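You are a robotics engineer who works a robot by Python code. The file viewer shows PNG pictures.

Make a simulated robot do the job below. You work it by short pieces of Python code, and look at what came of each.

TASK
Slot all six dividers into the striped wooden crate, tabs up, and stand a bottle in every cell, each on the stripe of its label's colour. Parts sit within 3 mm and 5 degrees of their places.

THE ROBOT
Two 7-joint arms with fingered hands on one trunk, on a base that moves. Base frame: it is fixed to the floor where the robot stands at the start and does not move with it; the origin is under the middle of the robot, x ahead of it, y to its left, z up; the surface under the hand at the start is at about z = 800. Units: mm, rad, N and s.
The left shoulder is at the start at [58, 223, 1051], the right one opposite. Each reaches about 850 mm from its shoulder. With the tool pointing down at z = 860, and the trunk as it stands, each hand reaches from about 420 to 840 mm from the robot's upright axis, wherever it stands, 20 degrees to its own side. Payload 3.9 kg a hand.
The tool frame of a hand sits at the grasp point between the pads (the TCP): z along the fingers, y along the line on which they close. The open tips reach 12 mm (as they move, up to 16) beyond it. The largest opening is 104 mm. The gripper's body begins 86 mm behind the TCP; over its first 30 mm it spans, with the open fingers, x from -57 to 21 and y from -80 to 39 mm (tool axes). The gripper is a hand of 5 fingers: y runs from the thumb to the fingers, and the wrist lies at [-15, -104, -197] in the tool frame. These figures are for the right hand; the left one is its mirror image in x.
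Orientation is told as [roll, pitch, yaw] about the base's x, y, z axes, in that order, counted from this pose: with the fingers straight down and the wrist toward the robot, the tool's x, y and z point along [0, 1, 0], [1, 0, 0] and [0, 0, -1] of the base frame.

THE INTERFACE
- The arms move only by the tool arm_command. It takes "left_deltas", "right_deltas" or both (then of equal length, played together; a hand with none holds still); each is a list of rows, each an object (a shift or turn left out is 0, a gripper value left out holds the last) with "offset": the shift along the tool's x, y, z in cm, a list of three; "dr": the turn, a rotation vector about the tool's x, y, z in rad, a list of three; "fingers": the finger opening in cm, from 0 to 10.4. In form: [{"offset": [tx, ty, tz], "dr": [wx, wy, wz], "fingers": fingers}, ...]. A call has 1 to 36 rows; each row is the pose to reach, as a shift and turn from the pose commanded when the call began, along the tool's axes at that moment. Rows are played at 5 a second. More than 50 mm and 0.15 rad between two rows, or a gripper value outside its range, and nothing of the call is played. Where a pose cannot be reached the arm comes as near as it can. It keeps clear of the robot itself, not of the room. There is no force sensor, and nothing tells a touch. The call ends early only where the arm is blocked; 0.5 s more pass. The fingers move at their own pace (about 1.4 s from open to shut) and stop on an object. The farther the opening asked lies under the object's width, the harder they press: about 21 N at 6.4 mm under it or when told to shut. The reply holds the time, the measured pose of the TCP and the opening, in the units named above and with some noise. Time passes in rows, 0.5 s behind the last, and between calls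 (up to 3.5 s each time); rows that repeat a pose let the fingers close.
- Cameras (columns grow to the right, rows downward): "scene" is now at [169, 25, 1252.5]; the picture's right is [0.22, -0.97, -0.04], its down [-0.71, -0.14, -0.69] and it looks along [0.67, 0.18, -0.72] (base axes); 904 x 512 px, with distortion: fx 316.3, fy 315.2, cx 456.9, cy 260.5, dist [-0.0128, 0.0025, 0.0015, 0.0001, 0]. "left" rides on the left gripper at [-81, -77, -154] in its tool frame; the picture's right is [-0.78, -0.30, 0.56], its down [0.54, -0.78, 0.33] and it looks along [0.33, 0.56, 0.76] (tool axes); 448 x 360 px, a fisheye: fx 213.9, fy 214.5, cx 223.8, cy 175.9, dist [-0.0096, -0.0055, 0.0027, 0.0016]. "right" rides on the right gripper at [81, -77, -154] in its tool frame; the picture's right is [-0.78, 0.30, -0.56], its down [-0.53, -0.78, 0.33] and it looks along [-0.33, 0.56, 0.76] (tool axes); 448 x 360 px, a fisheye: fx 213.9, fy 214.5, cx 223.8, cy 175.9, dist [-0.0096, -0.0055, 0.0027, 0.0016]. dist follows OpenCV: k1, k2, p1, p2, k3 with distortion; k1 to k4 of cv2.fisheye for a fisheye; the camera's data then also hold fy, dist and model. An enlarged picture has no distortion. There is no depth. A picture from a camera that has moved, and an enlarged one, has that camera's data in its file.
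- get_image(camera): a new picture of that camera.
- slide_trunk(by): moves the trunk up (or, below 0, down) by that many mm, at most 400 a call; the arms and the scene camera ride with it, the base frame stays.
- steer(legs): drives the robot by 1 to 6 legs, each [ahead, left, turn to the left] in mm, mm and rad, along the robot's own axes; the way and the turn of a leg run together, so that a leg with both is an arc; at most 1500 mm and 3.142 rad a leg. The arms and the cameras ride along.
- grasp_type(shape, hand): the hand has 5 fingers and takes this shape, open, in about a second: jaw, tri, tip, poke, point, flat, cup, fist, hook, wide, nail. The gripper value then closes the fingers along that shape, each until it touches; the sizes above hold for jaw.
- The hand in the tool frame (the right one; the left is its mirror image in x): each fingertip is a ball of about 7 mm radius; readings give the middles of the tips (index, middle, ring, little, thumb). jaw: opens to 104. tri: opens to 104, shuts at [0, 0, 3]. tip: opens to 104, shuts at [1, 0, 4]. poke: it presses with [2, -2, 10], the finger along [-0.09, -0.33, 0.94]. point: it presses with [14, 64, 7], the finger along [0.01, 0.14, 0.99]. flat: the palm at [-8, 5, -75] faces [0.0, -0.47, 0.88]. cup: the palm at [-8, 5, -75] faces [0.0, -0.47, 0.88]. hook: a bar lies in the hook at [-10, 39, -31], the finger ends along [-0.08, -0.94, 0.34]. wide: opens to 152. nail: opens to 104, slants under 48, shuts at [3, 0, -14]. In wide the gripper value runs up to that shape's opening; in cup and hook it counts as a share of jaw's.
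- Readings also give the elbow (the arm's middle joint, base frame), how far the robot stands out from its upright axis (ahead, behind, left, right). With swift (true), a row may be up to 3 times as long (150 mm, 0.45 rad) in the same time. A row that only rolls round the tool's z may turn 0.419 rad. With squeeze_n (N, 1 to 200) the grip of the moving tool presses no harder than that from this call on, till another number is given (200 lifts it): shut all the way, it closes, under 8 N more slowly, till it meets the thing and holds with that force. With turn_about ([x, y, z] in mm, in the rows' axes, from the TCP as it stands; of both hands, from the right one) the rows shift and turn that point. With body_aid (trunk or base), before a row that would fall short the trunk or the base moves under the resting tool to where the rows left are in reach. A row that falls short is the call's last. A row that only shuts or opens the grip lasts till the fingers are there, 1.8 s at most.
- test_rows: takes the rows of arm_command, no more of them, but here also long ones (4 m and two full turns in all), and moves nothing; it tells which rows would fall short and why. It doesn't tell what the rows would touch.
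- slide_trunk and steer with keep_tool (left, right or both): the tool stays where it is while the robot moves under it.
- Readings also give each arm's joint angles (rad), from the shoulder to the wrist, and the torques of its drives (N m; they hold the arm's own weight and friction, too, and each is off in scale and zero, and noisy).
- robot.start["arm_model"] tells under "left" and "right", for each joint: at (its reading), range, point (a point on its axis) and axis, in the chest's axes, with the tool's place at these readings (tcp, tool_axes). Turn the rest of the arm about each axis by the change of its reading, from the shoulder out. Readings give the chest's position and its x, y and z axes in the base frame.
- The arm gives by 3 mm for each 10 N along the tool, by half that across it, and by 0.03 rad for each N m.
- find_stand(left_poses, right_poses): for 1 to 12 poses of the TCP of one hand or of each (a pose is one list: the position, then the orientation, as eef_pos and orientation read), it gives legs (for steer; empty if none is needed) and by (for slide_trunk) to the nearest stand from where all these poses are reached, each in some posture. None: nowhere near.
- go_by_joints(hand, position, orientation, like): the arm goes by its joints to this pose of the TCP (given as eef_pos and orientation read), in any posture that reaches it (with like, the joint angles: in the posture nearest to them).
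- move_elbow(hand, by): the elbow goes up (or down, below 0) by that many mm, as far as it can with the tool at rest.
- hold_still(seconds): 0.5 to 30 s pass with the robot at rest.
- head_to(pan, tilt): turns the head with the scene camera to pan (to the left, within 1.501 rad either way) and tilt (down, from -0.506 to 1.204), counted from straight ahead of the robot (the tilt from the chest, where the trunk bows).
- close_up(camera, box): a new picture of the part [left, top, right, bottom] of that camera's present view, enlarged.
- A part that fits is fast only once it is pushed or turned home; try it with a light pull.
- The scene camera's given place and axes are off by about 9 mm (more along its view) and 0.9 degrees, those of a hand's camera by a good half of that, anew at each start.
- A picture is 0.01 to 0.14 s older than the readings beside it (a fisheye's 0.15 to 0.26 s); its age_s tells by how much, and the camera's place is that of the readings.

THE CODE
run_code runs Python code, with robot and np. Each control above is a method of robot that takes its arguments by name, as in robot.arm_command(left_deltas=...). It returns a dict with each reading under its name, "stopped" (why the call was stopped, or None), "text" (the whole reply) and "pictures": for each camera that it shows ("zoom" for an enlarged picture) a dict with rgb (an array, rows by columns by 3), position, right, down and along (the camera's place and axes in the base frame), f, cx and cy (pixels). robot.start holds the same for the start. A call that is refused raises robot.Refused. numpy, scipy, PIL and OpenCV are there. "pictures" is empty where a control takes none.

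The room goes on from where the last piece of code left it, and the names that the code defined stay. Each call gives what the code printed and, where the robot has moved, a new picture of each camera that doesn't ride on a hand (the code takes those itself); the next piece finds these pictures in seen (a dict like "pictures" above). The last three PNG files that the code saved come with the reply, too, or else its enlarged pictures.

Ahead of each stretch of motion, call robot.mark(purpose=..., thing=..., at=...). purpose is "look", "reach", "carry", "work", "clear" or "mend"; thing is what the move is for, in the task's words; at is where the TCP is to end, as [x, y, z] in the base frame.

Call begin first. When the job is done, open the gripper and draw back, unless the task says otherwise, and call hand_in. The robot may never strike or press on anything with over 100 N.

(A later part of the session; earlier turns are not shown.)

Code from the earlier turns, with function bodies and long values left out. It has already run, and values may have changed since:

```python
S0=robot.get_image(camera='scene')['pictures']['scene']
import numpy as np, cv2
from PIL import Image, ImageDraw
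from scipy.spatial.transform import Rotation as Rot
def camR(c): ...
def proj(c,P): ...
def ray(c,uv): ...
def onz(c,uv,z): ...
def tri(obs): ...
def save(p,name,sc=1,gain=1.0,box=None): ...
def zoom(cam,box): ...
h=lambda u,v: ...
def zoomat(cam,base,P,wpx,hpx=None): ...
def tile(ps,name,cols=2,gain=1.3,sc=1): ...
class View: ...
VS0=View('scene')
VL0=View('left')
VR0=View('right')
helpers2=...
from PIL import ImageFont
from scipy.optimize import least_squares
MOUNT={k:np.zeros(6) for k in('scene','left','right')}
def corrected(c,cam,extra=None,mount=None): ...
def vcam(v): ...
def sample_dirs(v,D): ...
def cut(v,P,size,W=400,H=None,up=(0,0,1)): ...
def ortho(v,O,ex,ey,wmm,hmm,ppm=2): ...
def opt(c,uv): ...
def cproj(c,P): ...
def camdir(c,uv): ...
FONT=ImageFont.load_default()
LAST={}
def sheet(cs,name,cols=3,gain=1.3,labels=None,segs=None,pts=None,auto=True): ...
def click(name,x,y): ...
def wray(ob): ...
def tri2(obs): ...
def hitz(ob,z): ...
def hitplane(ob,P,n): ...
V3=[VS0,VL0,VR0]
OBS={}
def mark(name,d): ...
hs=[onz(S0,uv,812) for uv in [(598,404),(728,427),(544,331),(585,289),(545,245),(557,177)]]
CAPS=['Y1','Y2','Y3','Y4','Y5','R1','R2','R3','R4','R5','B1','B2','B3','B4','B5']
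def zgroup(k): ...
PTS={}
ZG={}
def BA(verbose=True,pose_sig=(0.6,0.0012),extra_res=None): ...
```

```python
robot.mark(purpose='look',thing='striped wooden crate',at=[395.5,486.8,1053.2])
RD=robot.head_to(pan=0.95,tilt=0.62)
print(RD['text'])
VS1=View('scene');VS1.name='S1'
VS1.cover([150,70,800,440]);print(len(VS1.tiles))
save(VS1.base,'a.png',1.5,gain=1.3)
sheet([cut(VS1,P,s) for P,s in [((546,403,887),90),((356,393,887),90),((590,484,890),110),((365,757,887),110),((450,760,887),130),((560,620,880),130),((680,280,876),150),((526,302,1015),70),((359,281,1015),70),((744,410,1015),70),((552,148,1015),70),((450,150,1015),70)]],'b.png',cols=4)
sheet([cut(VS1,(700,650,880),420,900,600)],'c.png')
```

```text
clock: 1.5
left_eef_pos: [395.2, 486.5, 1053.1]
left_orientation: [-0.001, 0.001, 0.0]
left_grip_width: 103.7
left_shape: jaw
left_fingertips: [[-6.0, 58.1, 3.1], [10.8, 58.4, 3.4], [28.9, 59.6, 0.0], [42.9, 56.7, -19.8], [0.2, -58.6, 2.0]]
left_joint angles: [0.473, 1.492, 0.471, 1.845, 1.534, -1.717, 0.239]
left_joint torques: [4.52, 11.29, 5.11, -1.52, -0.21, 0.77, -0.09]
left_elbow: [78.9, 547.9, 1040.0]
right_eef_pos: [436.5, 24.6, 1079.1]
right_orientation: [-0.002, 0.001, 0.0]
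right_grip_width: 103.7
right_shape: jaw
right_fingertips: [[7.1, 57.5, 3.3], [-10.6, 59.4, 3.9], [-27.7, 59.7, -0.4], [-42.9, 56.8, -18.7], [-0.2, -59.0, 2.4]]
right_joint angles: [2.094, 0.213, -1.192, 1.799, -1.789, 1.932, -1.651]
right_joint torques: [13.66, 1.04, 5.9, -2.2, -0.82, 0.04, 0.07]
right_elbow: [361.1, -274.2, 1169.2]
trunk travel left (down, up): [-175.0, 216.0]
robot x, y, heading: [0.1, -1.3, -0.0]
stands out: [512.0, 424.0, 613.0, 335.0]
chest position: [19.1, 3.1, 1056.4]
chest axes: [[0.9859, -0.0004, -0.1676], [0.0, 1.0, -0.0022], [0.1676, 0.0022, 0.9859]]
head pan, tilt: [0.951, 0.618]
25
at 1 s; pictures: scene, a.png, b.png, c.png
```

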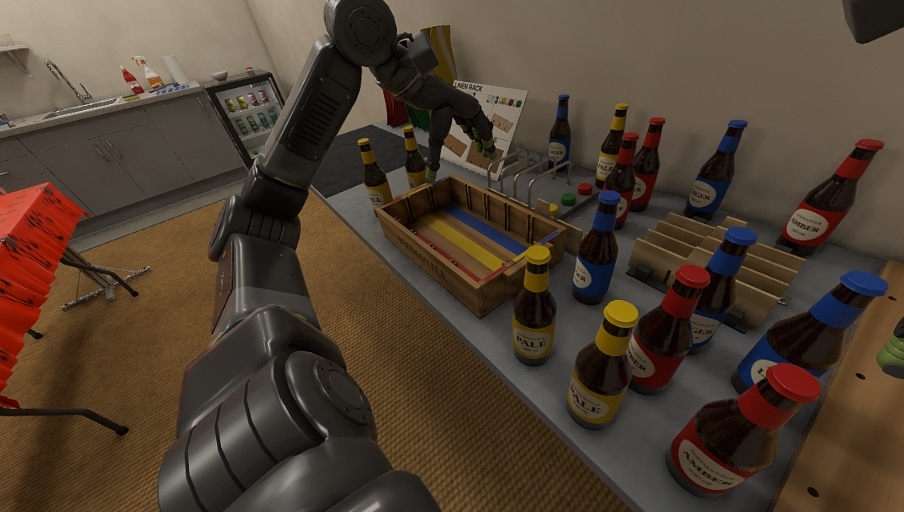

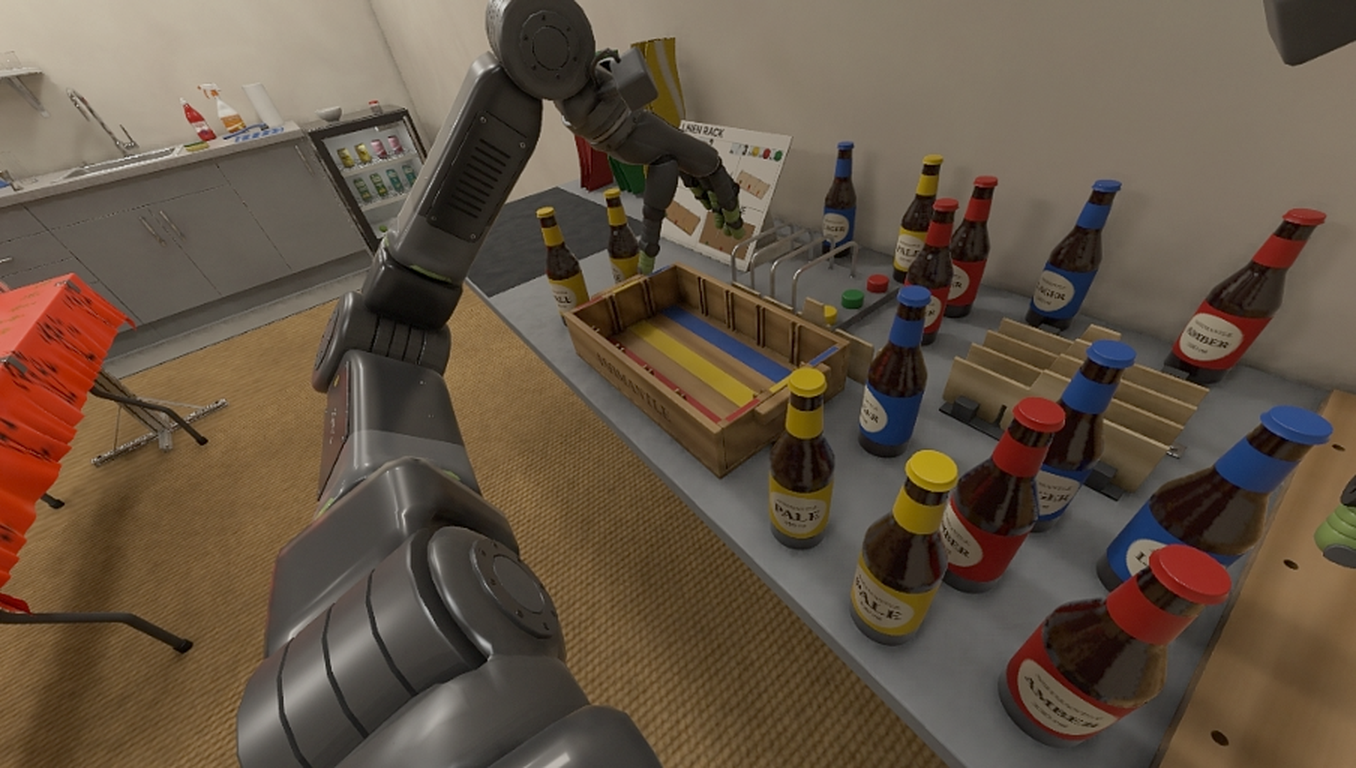

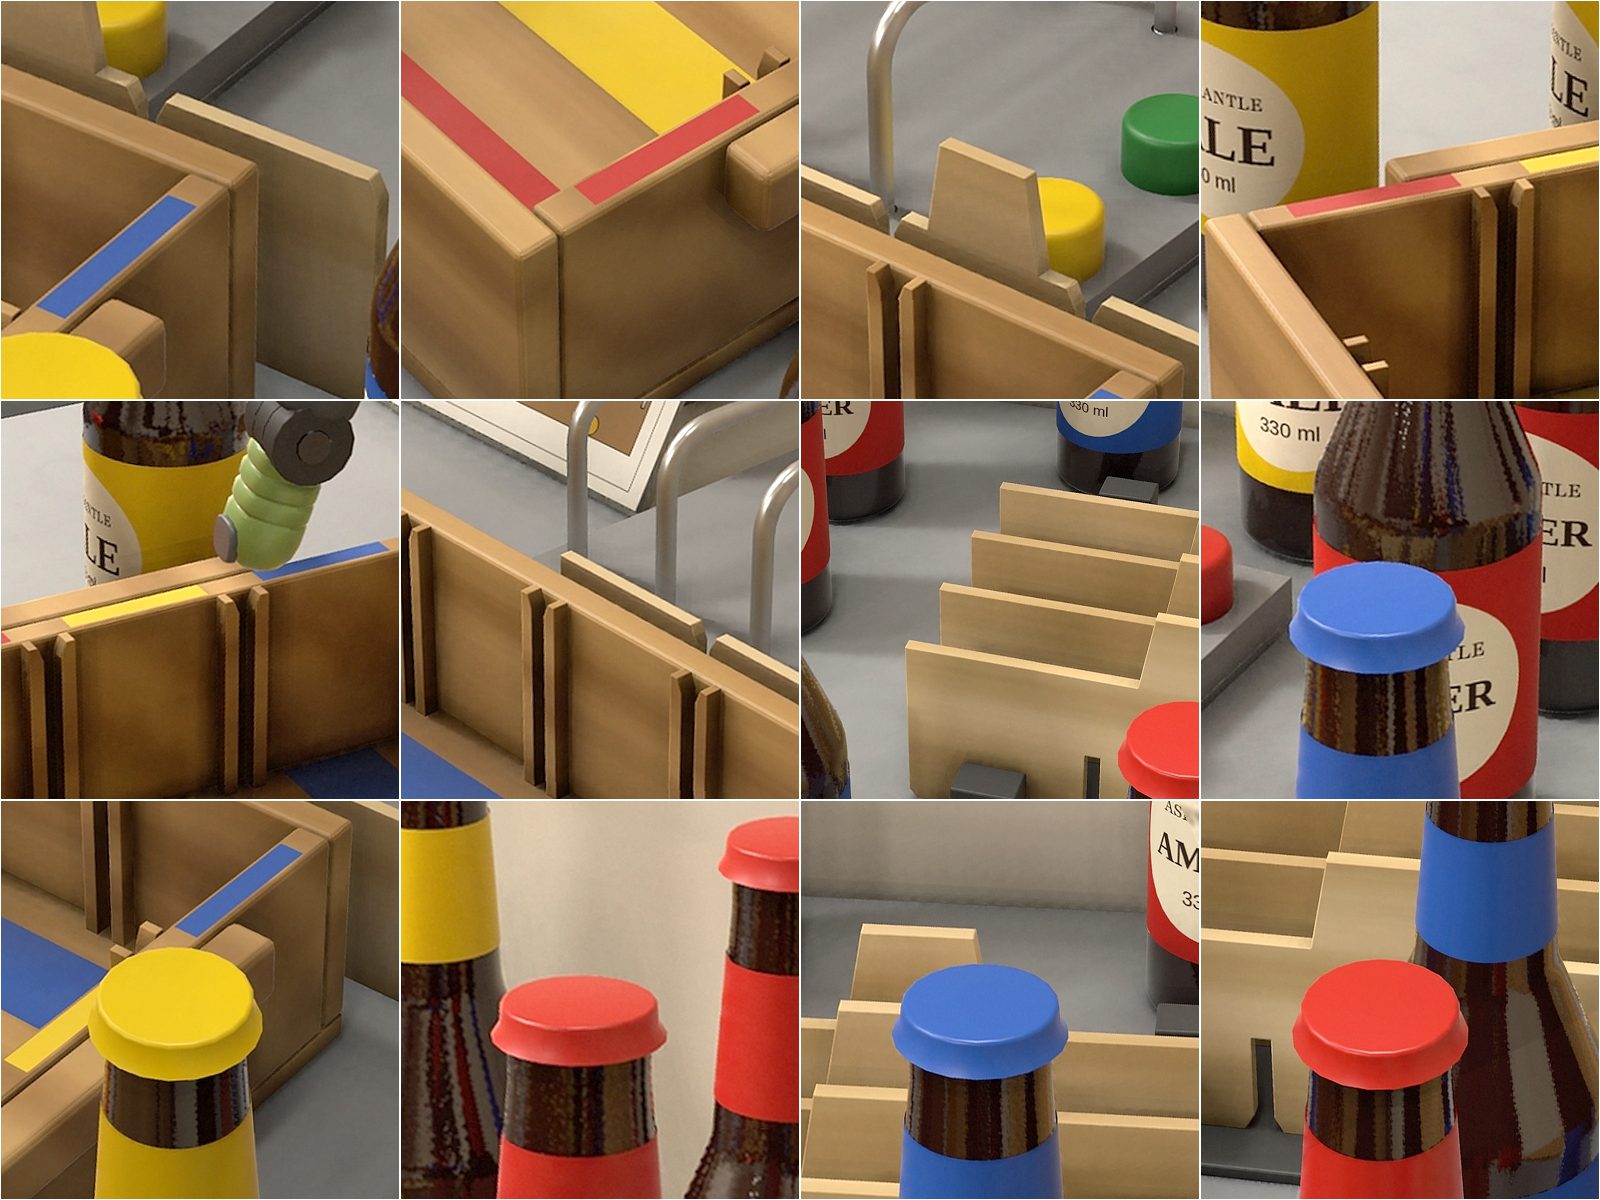

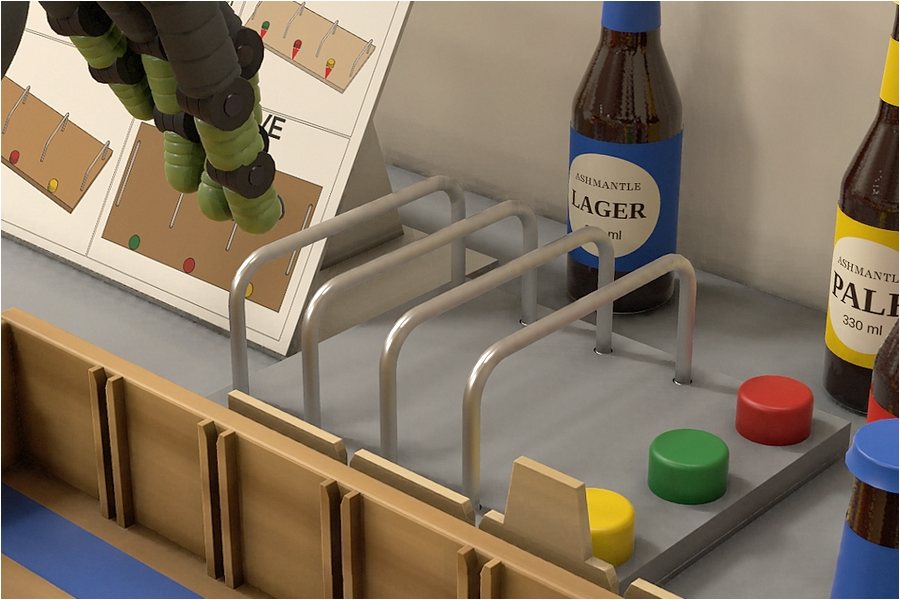

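```python
mark('b.png',{'cr_Rb_bi':[(172,195)],'cr_Rb_bo':[(196,206)],'cr_Rb_fi':[(37,305)],'cr_Rb_fo':[(60,317)],
'cr_Rr_fi':[(574,187)],'cr_Rr_fo':[(594,205)],'cr_Rr_bi':[(739,94)],'cr_Rr_bo':[(760,110)],
'L1_tab_fl':[(939,145)],'L1_tab_fr':[(1027,178)],'L1_tab_br':[(1037,170)],'knobG':[(1170,117)],
'cr_Lr_fi':[(1296,217)],'cr_Lr_fo':[(1285,206)],'cr_Lr_bi':[(1463,184)],'cr_Lr_bo':[(1451,174)],
'cr_Ly_fi':[(72,628)],'cr_Ly_bi':[(208,594)],'cr_Lb_fi':[(262,580)],'cr_Lb_bi':[(390,549)],'L1_l_f':[(561,555)],
'D1_l':[(905,647)],'D2_l':[(940,589)],'D3_l':[(972,536)],'D4_l':[(1000,486)],'D1_tl':[(1157,621)],
'B1':[(1376,598)],'Y1':[(175,993)],'R3':[(578,1003)],'B2':[(980,1002)],'R1':[(1380,1007)],'D4_tl':[(861,932)],'D4_tr':[(977,937)],'cr_Ry_fo':[(24,1072)],'cr_Ry_fi':[(4,1058)]})
BA(False)
print('hoop1 foot',hitz(click('c.png',478,508),822),hitz(click('c.png',683,381),822))
f=hitz(click('c.png',478,508),822)
print('hoop top',hitplane(click('c.png',500,345),f,np.array([-.05,1,0])),'sign corner',hitz(click('c.png',288,357),810), 'base corner',hitz(click('c.png',850,422),822))
g={'Y3':(621,107),'R4':(657,121),'B4':(563,97),'B5':(737,123),'R5':(869,144),'Y4':(408,129),'Y5':(363,140),'B3':(863,282),'R2':(793,381),'Y2':(620,312)}
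c1=vcam(VS1)
G={k:onz(c1,uv,ZG['cap']) for k,uv in g.items()}
for k in G: print(k,G[k])
print('table edge',onz(c1,[(312,187),(400,278),(500,380),(610,495)],810))
print('red table legs',onz(c1,[(123,432),(136,293),(38,335)],0), 'top corner',onz(c1,[(52,183),(90,215)],740))
ks=['Y3','R4','B4','B5','R5','Y4','Y5','B3']
sheet([cut(VS1,G[k],70) for k in ks+['R2','Y2']],'a.png',cols=4,labels=ks+['R2','Y2'])
sheet([cut(VL0,G[k],70) for k in ['Y3','R4','B4','B5','Y5']]+[cut(VR0,G[k],70) for k in ['Y3','R4','R5']]+[cut(VS0,G[k],70) for k in ['Y3','R4','B4','B5','R5']],'b.png',cols=4)
```

```text
rms 0.51 bad [('D1_tl', 'L0', np.float64(1.8)), ('D2_tl', 'L0', np.float64(2.3)), ('D2_tl', 'R0', np.float64(1.7)), ('D3_tl', 'R0', np.float64(1.1)), ('knobG', 'S1', np.float64(2.1)), ('R3', 'S1', np.float64(1.2))]
scene [-0.2 -1.6 -7. ] [0.17, 0.1, -1.21] sd [1.2 2.1 2.1] [0.07, 0.16, 0.15]
left [-0.1  3.  -6.7] [0.27, 0.45, -0.15] sd [2.4 2.  3.6] [0.14, 0.12, 0.17]
right [0.5 0.8 6.9] [-0.21, 0.25, 0.18] sd [1.9 1.9 2.8] [0.14, 0.13, 0.16]
{'board': np.float64(815.8), 'cap': np.float64(1013.3), 'dtab': np.float64(902.2), 'dtop': np.float64(873.0), 'knob': np.float64(834.4), 'ltab': np.float64(899.2), 'rim': np.float64(883.4)}
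hoop1 foot [645.8 573.2 822. ] [801.8 583.1 822. ]
hoop top [659.4 573.8 897. ] sign corner [696.2 759.1 810. ] base corner [825.1 501.1 822. ]
Y3 [ 882.4  522.4 1013.3]
R4 [ 840.   412.4 1013.3]
B4 [ 880.8  692.7 1013.3]
B5 [ 907.4  296.2 1013.3]
R5 [ 915.   121.  1013.3]
Y4 [ 478.8  841.3 1013.3]
Y5 [ 366.7  870.4 1013.3]
B3 [ 546.    44.5 1013.3]
R2 [ 385.4   45.8 1013.3]
Y2 [ 349.1  166.2 1013.3]
table edge [[ 244.9 1210.4  810. ]
 [ 267.9  582.3  810. ]
 [ 280.6  271.6  810. ]
 [ 285.7   86.8  810. ]]
red table legs [[ -874.5  1446.1     0. ]
 [ -927.8  2589.3     0. ]
 [-1432.9  2575.3     0. ]] top corner [[-847.9 2708.5  740. ]
 [-549.  1936.9  740. ]]
at 1 s; pictures: a.png, b.png
```

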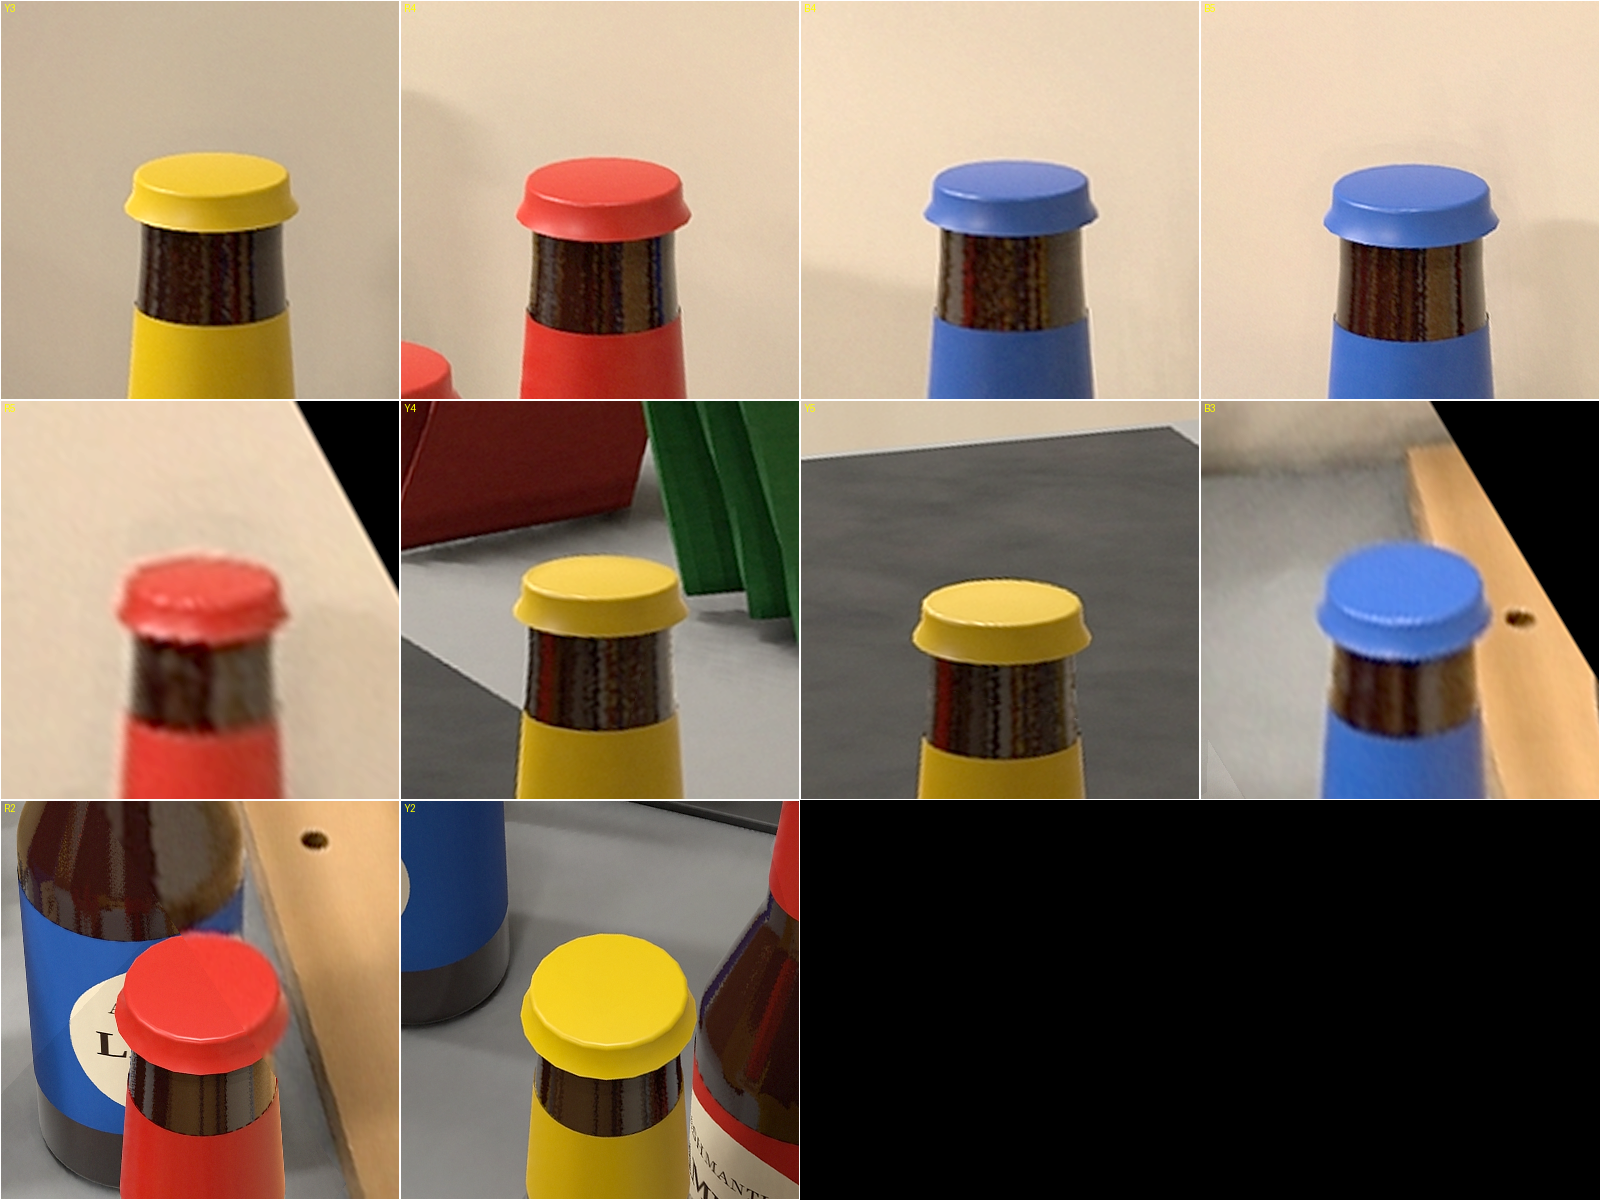

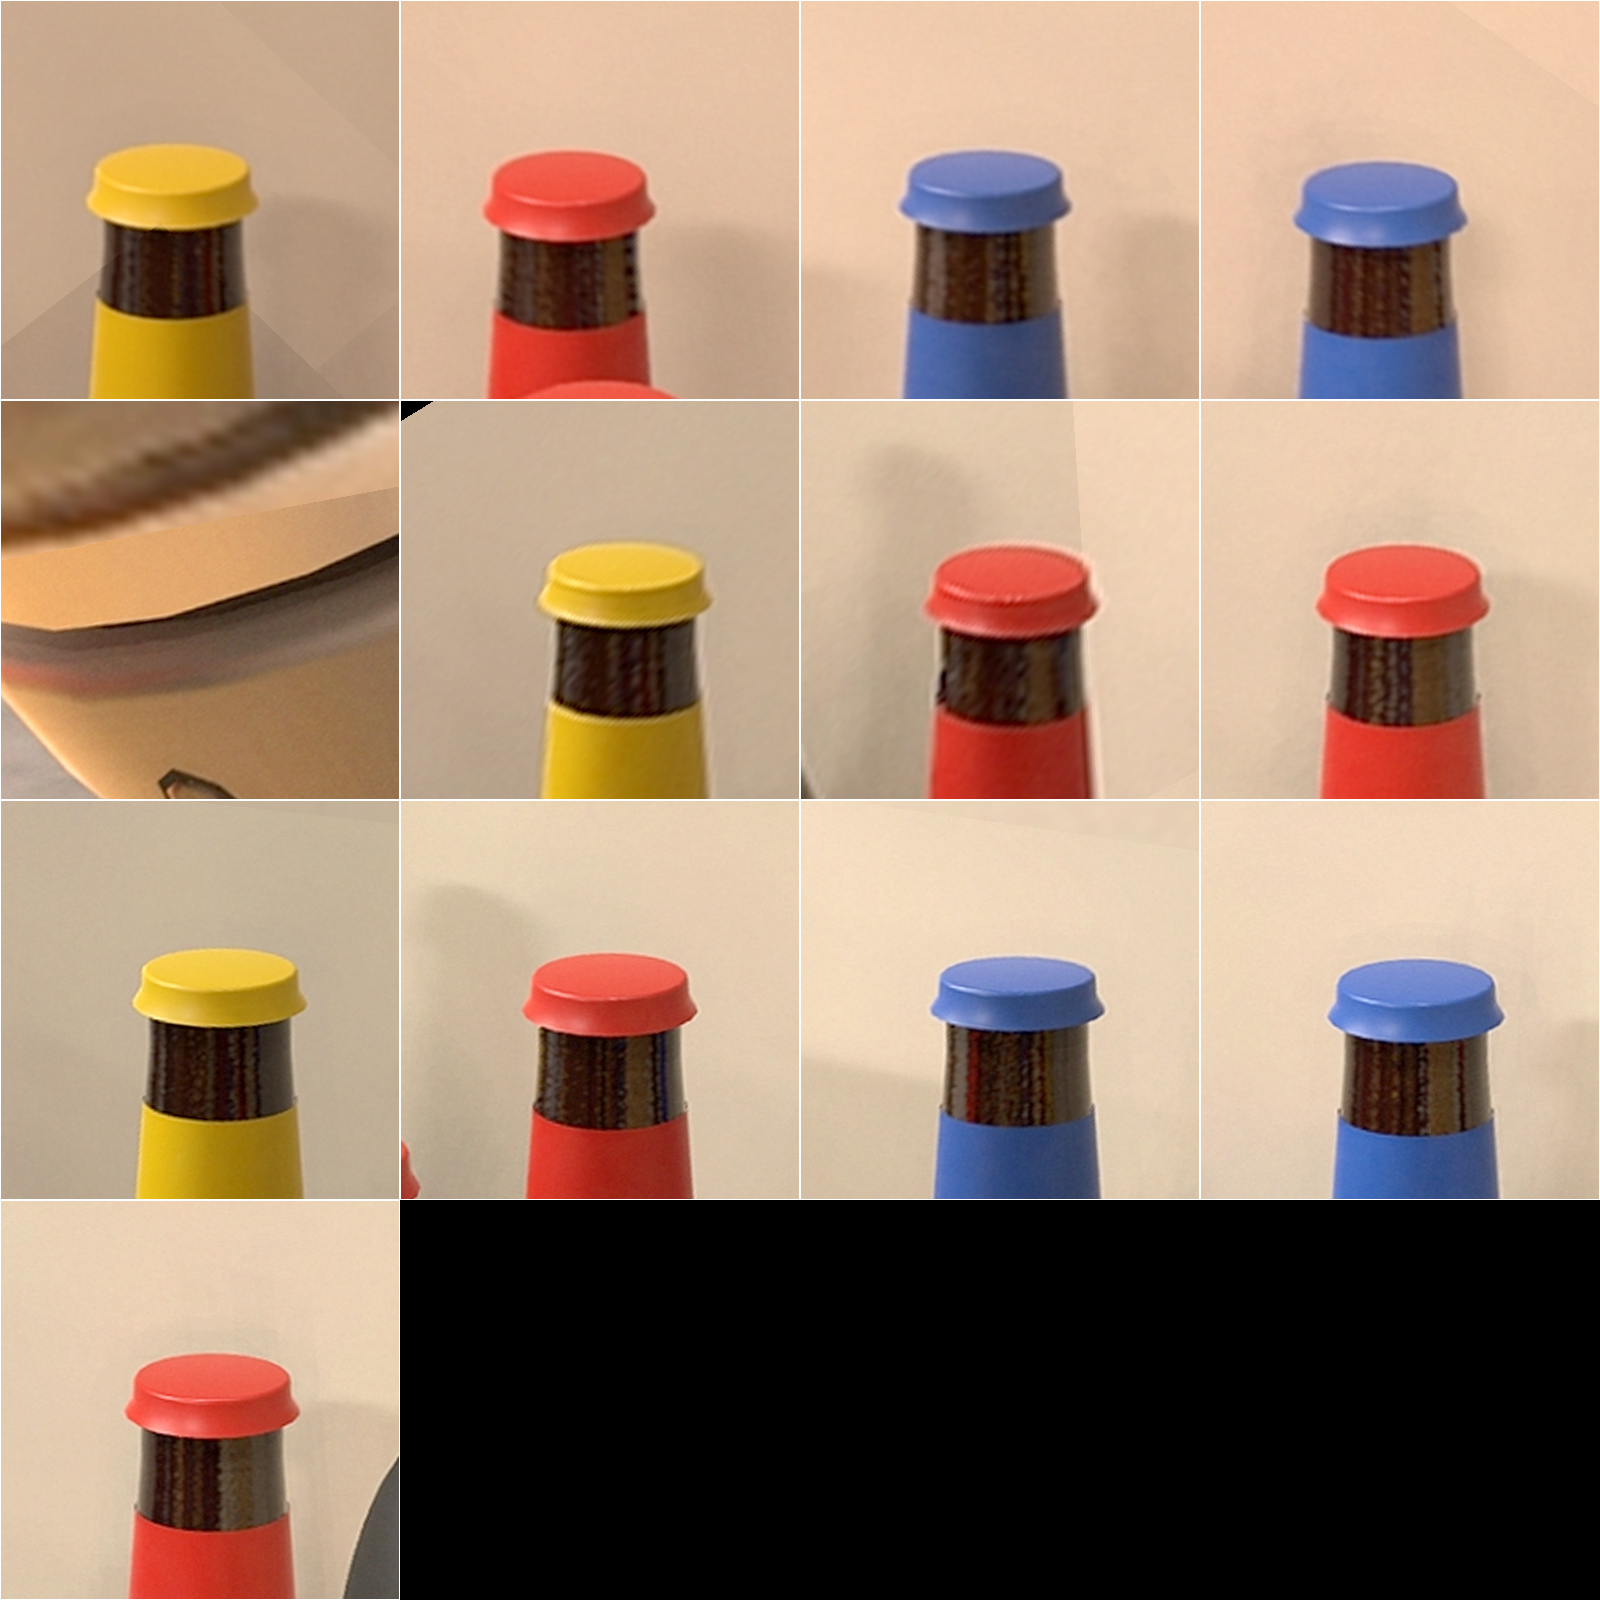

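```python
mark('a.png',{'Y3':[(211,175)],'R4':[(603,181)],'B4':[(1011,181)],'B5':[(1411,188)],'Y4':[(600,577)],'Y5':[(1002,602)],'Y2':[(609,989)],'R2':[(202,988)],'B3':[(1403,583)]})
mark('b.png',{'Y3':[(172,168),(626,565),(220,970)],'R4':[(569,178),(1011,571),(609,976)],'B4':[(986,172),(1017,976)],'B5':[(1380,185),(1416,982)],'R5':[(1402,571),(212,1378)]})
OBS['knobG']=OBS['knobG'][:3]
BA(False)
for k in CAPS: print(k,PTS[k])
helpers3=r'''
R0m=np.array([[0,1,0],[1,0,0],[0,0,-1]],float).T
def Rof(rpy): return Rot.from_euler('xyz',rpy).as_matrix()@R0m
def rpyof(R): return Rot.from_matrix(R@R0m.T).as_euler('xyz')
def Rz(a): return Rot.from_euler('z',a).as_matrix()
def meas(hand,rd=None):
    rd=rd or RD
    return np.array(rd[hand+'_eef_pos'],float),Rof(rd[hand+'_orientation'])
def plan(start,wps,vmax=44,wmax=0.13,ease=True):
    """start=(p,R,f); wps: dicts p,R,f,r(corner radius),v(speed on the leg to it). gives rows (p,R,f)"""
    P=[np.array(start[0],float)];RR=[start[1]];F=[start[2]];rad=[0];V=[vmax]
    for w in wps:
        P.append(np.array(w.get('p',P[-1]),float));RR.append(w.get('R',RR[-1]));F.append(w.get('f',F[-1]));rad.append(w.get('r',0));V.append(w.get('v',vmax))
    n=len(P);L=[np.linalg.norm(P[i+1]-P[i]) for i in range(n-1)]
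    rv=[Rot.from_matrix(RR[i].T@RR[i+1]).as_rotvec() for i in range(n-1)]
    def lin(s):
        i=min(int(s),n-2);u=s-i; return P[i]+(P[i+1]-P[i])*u
    def rot(s):
        i=min(int(s),n-2);u=s-i; return RR[i]@Rot.from_rotvec(rv[i]*u).as_matrix()
    S=np.linspace(0,n-1,200*(n-1)+1);pts=[]
    for s in S:
        p=lin(s);k=int(round(s))
        if 0<k<n-1 and rad[k]>0 and L[k-1]>1e-6 and L[k]>1e-6:
            a=min(rad[k]/L[k-1],.5);b=min(rad[k]/L[k],.5)
            if k-a<s<k+b:
                u=.5*(s-(k-a))/a if s<k else .5+.5*(s-k)/b
                p=(1-u)**2*lin(k-a)+2*u*(1-u)*P[k]+u*u*lin(k+b)
        pts.append(p)
    pts=np.array(pts);seg=np.minimum(((S[1:]+S[:-1])/2).astype(int),n-2)
    dl=np.linalg.norm(np.diff(pts,axis=0),axis=1);da=np.array([np.linalg.norm(rv[i]) for i in seg])/200
    df=np.array([abs(F[i+1]-F[i]) for i in seg])/200
    dt=np.maximum(np.maximum(dl/np.array([V[i+1] for i in seg]),da/wmax),np.maximum(df/15.,1e-9))
    T=np.r_[0,np.cumsum(dt)];tot=T[-1]
    if ease and tot>2:
        N=int(np.ceil(tot+1.0));w=np.ones(N);w[0]=.55;w[-1]=.45
    else:
        N=max(1,int(np.ceil(tot-1e-6)));w=np.ones(N)
    ts=np.cumsum(w)/w.sum()*tot
    out=[]
    for t in ts:
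        s=float(np.interp(t,T,S));p=np.array([np.interp(s,S,pts[:,j]) for j in range(3)])
        out.append((p,rot(s),float(np.interp(s,np.arange(n),F))))
    return out
def torows(c,poses):
    p0,Rr=c[0],c[1]; rows=[]
    for p,R,f in poses:
        rows.append(dict(offset=[round(float(x),4) for x in Rr.T@(p-p0)/10],dr=[round(float(x),5) for x in Rot.from_matrix(Rr.T@R).as_rotvec()],fingers=round(float(np.clip(f,0,104))/10,3)))
    return rows
def brief(rd,hands=('left','right')):
    for h in hands:
        p,R=meas(h,rd)
        print(h,'pos',p,'rpy deg',np.degrees(rd[h+'_orientation']).round(2).tolist(),'grip',rd[h+'_grip_width'],'| err',p-CMD[h][0],np.degrees(Rot.from_matrix(R@CMD[h][1].T).as_rotvec()).round(2).tolist(),'elbow',rd[h+'_elbow'])
    print('t',rd['clock'],'stopped',rd['stopped'],'base',rd['robot x, y, heading'],'chest',rd['chest position'])
def play(left=None,right=None,quiet=False,**kw):
    global RD
    d={h:list(p) for h,p in(('left',left),('right',right)) if p}
    N=max(len(p) for p in d.values())
    for h in d: d[h]+= [d[h][-1]]*(N-len(d[h]))
    nch=int(np.ceil(N/36)); step=int(np.ceil(N/nch))
    for i in range(0,N,step):
        args={h+'_deltas':torows(CMD[h],d[h][i:i+step]) for h in d}
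        RD=robot.arm_command(**args,**kw)
        for h in d: CMD[h]=d[h][i:i+step][-1]
        LOG.append({k:v for k,v in RD.items() if k!='pictures'})
        extra=[l for l in RD['text'].split('\n') if l.split(':')[0] not in RD]
        if extra: print('  >>',extra)
        if RD['stopped']:
            print('STOPPED',RD['stopped']); break
    if not quiet: brief(RD,list(d))
    return RD
def go(hand,wps,vmax=44,hold=0,**kw):
    ps=plan(CMD[hand],wps,vmax); ps+=[ps[-1]]*hold
    return play(**{hand:ps},**kw)
def test(hand,wps,start=None):
    ps=[]; c=CMD[hand]
    for w in wps: c=(np.array(w.get('p',c[0]),float),w.get('R',c[1]),w.get('f',c[2])); ps.append(c)
    r=robot.test_rows(**{hand+'_deltas':torows(CMD[hand],ps)})
    print(r['text']); return r
'''
open('helpers3.py','w').write(helpers3); exec(helpers3)
LOG=[]
CMD={'left':(np.array([395.3,486.6,1053.2]),R0m.copy(),104),'right':(np.array([436.6,24.6,1079.2]),R0m.copy(),104)}
for k in PTS:
    if k[:2] in('L1','cr'): print(k,PTS[k])
Ry=Rof([0,0,np.radians(3)])
test('left',[dict(p=[588,481,950],R=Ry),dict(p=[588,481,886]),dict(p=[588,481,975]),dict(p=[474,578,975]),dict(p=[474,578,895]),dict(p=[474,578,975]),dict(p=[404,575,975]),dict(p=[404,575,895])])
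```

```text
rms 0.45 bad [('D1_tl', 'L0', np.float64(1.8)), ('D2_tl', 'L0', np.float64(2.3)), ('D2_tl', 'R0', np.float64(1.8)), ('D3_tl', 'R0', np.float64(1.2))]
scene [-0.9 -1.6 -7.3] [0.22, 0.08, -1.25] sd [1.2 2.1 2.1] [0.06, 0.16, 0.15]
left [-0.3  3.5 -7.8] [0.29, 0.41, -0.16] sd [2.4 2.  3.6] [0.14, 0.11, 0.17]
right [0.1 0.7 6. ] [-0.19, 0.25, 0.19] sd [1.9 1.9 2.8] [0.13, 0.12, 0.16]
{'board': np.float64(817.3), 'cap': np.float64(1014.3), 'dtab': np.float64(903.7), 'dtop': np.float64(874.5), 'knob': np.float64(835.5), 'ltab': np.float64(900.5), 'rim': np.float64(884.6)}
Y1 [ 357.5  281.8 1014.4]
Y2 [ 351.5  166.2 1014.2]
Y3 [ 899.5  531.4 1014.3]
Y4 [ 483.9  855.2 1014.3]
Y5 [ 365.7  869.6 1014.3]
R1 [ 449.1  148.8 1014.2]
R2 [ 387.9   45.5 1014.2]
R3 [ 747.6  411.4 1014.4]
R4 [ 851.3  418.4 1014.3]
R5 [ 927.5  121.8 1014.3]
B1 [ 526.3  302.5 1014.5]
B2 [ 552.8  147.  1014.3]
B3 [ 550.9   43.8 1014.3]
B4 [ 894.7  703.2 1014.3]
B5 [ 917.1  298.  1014.2]
cr_Rb_bi [547.1 408.  884.5]
cr_Rb_bo [547.1 400.8 884.6]
cr_Rr_fi [355.1 398.5 884.6]
cr_Rr_fo [355.2 390.7 884.7]
L1_tab_fl [589.8 501.4 900.5]
L1_tab_fr [591.6 471.2 900.5]
L1_tab_br [596.1 472.1 900.6]
cr_Lr_fi [336.5 759.2 884.7]
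cr_Lr_fo [336.  767.  884.6]
cr_Lr_bi [386.5 762.6 884.6]
cr_Lr_bo [385.9 769.3 884.6]
cr_Ly_fi [407.3 763.2 884.6]
cr_Ly_bi [457.6 765.4 884.6]
cr_Lb_fi [477.9 766.3 884.6]
L1_l_f [580.8 663.1 870.3]
cr_Rb_fi [497.1 405.7 884.6]
cr_Rb_fo [496.9 399.1 884.6]
cr_Rr_bi [405.1 400.9 884.6]
cr_Rr_bo [405.6 393.6 884.6]
cr_Lb_bi [528.2 769.8 884.6]
cr_Ry_fo [425.9 394.9 884.6]
cr_Ry_fi [426.4 402.6 884.6]
every row is in reach
left fingertips at the last pose, as now bent (base frame): [[461.0, 571.0, 893.0], [462.0, 588.0, 892.0], [462.0, 605.0, 896.0], [458.0, 620.0, 915.0], [344.0, 571.0, 894.0]]
at 1 s; pictures: scene
```

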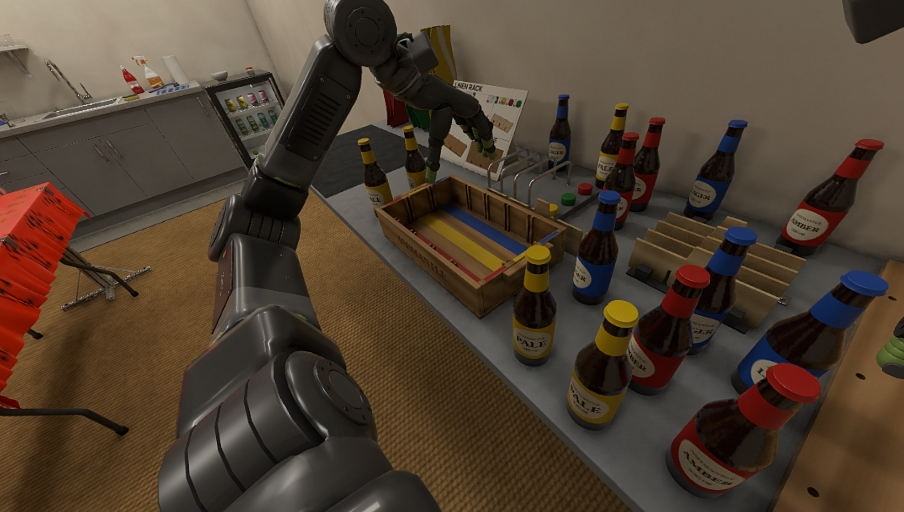

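```python
robot.mark(purpose='reach',thing='long divider behind the crate',at=[592.5,484,889])
go('left',[dict(p=[585,484,985],R=Ry,f=22,r=60),dict(p=[592.5,484,930],v=30)])
print(RD['left_fingertips'])
def view(cam,name,Ps=None,m=10,full=False):
    v=View(cam); v.name=name; v.rd={k:x for k,x in RD.items() if k not in('pictures','text')}
    if full: v.cover([0,0,904,512])
    elif Ps is not None:
        for P in Ps: v.coverP(P,m)
    return v
VL1=view('left','L1'); VL1.cover([60,0,448,360])
VS2=view('scene','S2',[[(340,400,880),(340,770,880),(600,480,1100),(650,400,880)]])
save(VL1.base,'a.png',2)
tcp=meas('left')[0]
sheet([cut(v,tcp+[0,0,-10],110,600) for v in (VL1,VS2)],'b.png')
sheet([cut(VL1,P,s) for P,s in [((530,403,885),90),((380,395,885),90),((590,484,890),80),((365,762,885),110),((450,765,885),130),((765,525,835),130),((690,290,876),150),((700,200,900),120),((526,302,1014),70),((747,411,1014),70),((851,418,1014),70),((917,298,1014),70)]],'c.png',cols=4)
```

```text
left pos [590.1 484.5 931.2] rpy deg [-0.06, -0.06, 2.98] grip 22.3 | err [-2.4  0.5  1.2] [-0.05, -0.06, -0.02] elbow [184.2, 495.6, 1178.7]
t 4.4 stopped None base [0.1, -1.3, -0.0] chest [21.0, 2.9, 1056.4]
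[[-6.5, 18.0, 3.9], [11.1, 17.6, 3.5], [26.5, 19.2, 0.2], [43.2, 21.0, -12.3], [0.2, -19.1, 2.7]]
at 4 s; pictures: scene, a.png, b.png, c.png
```

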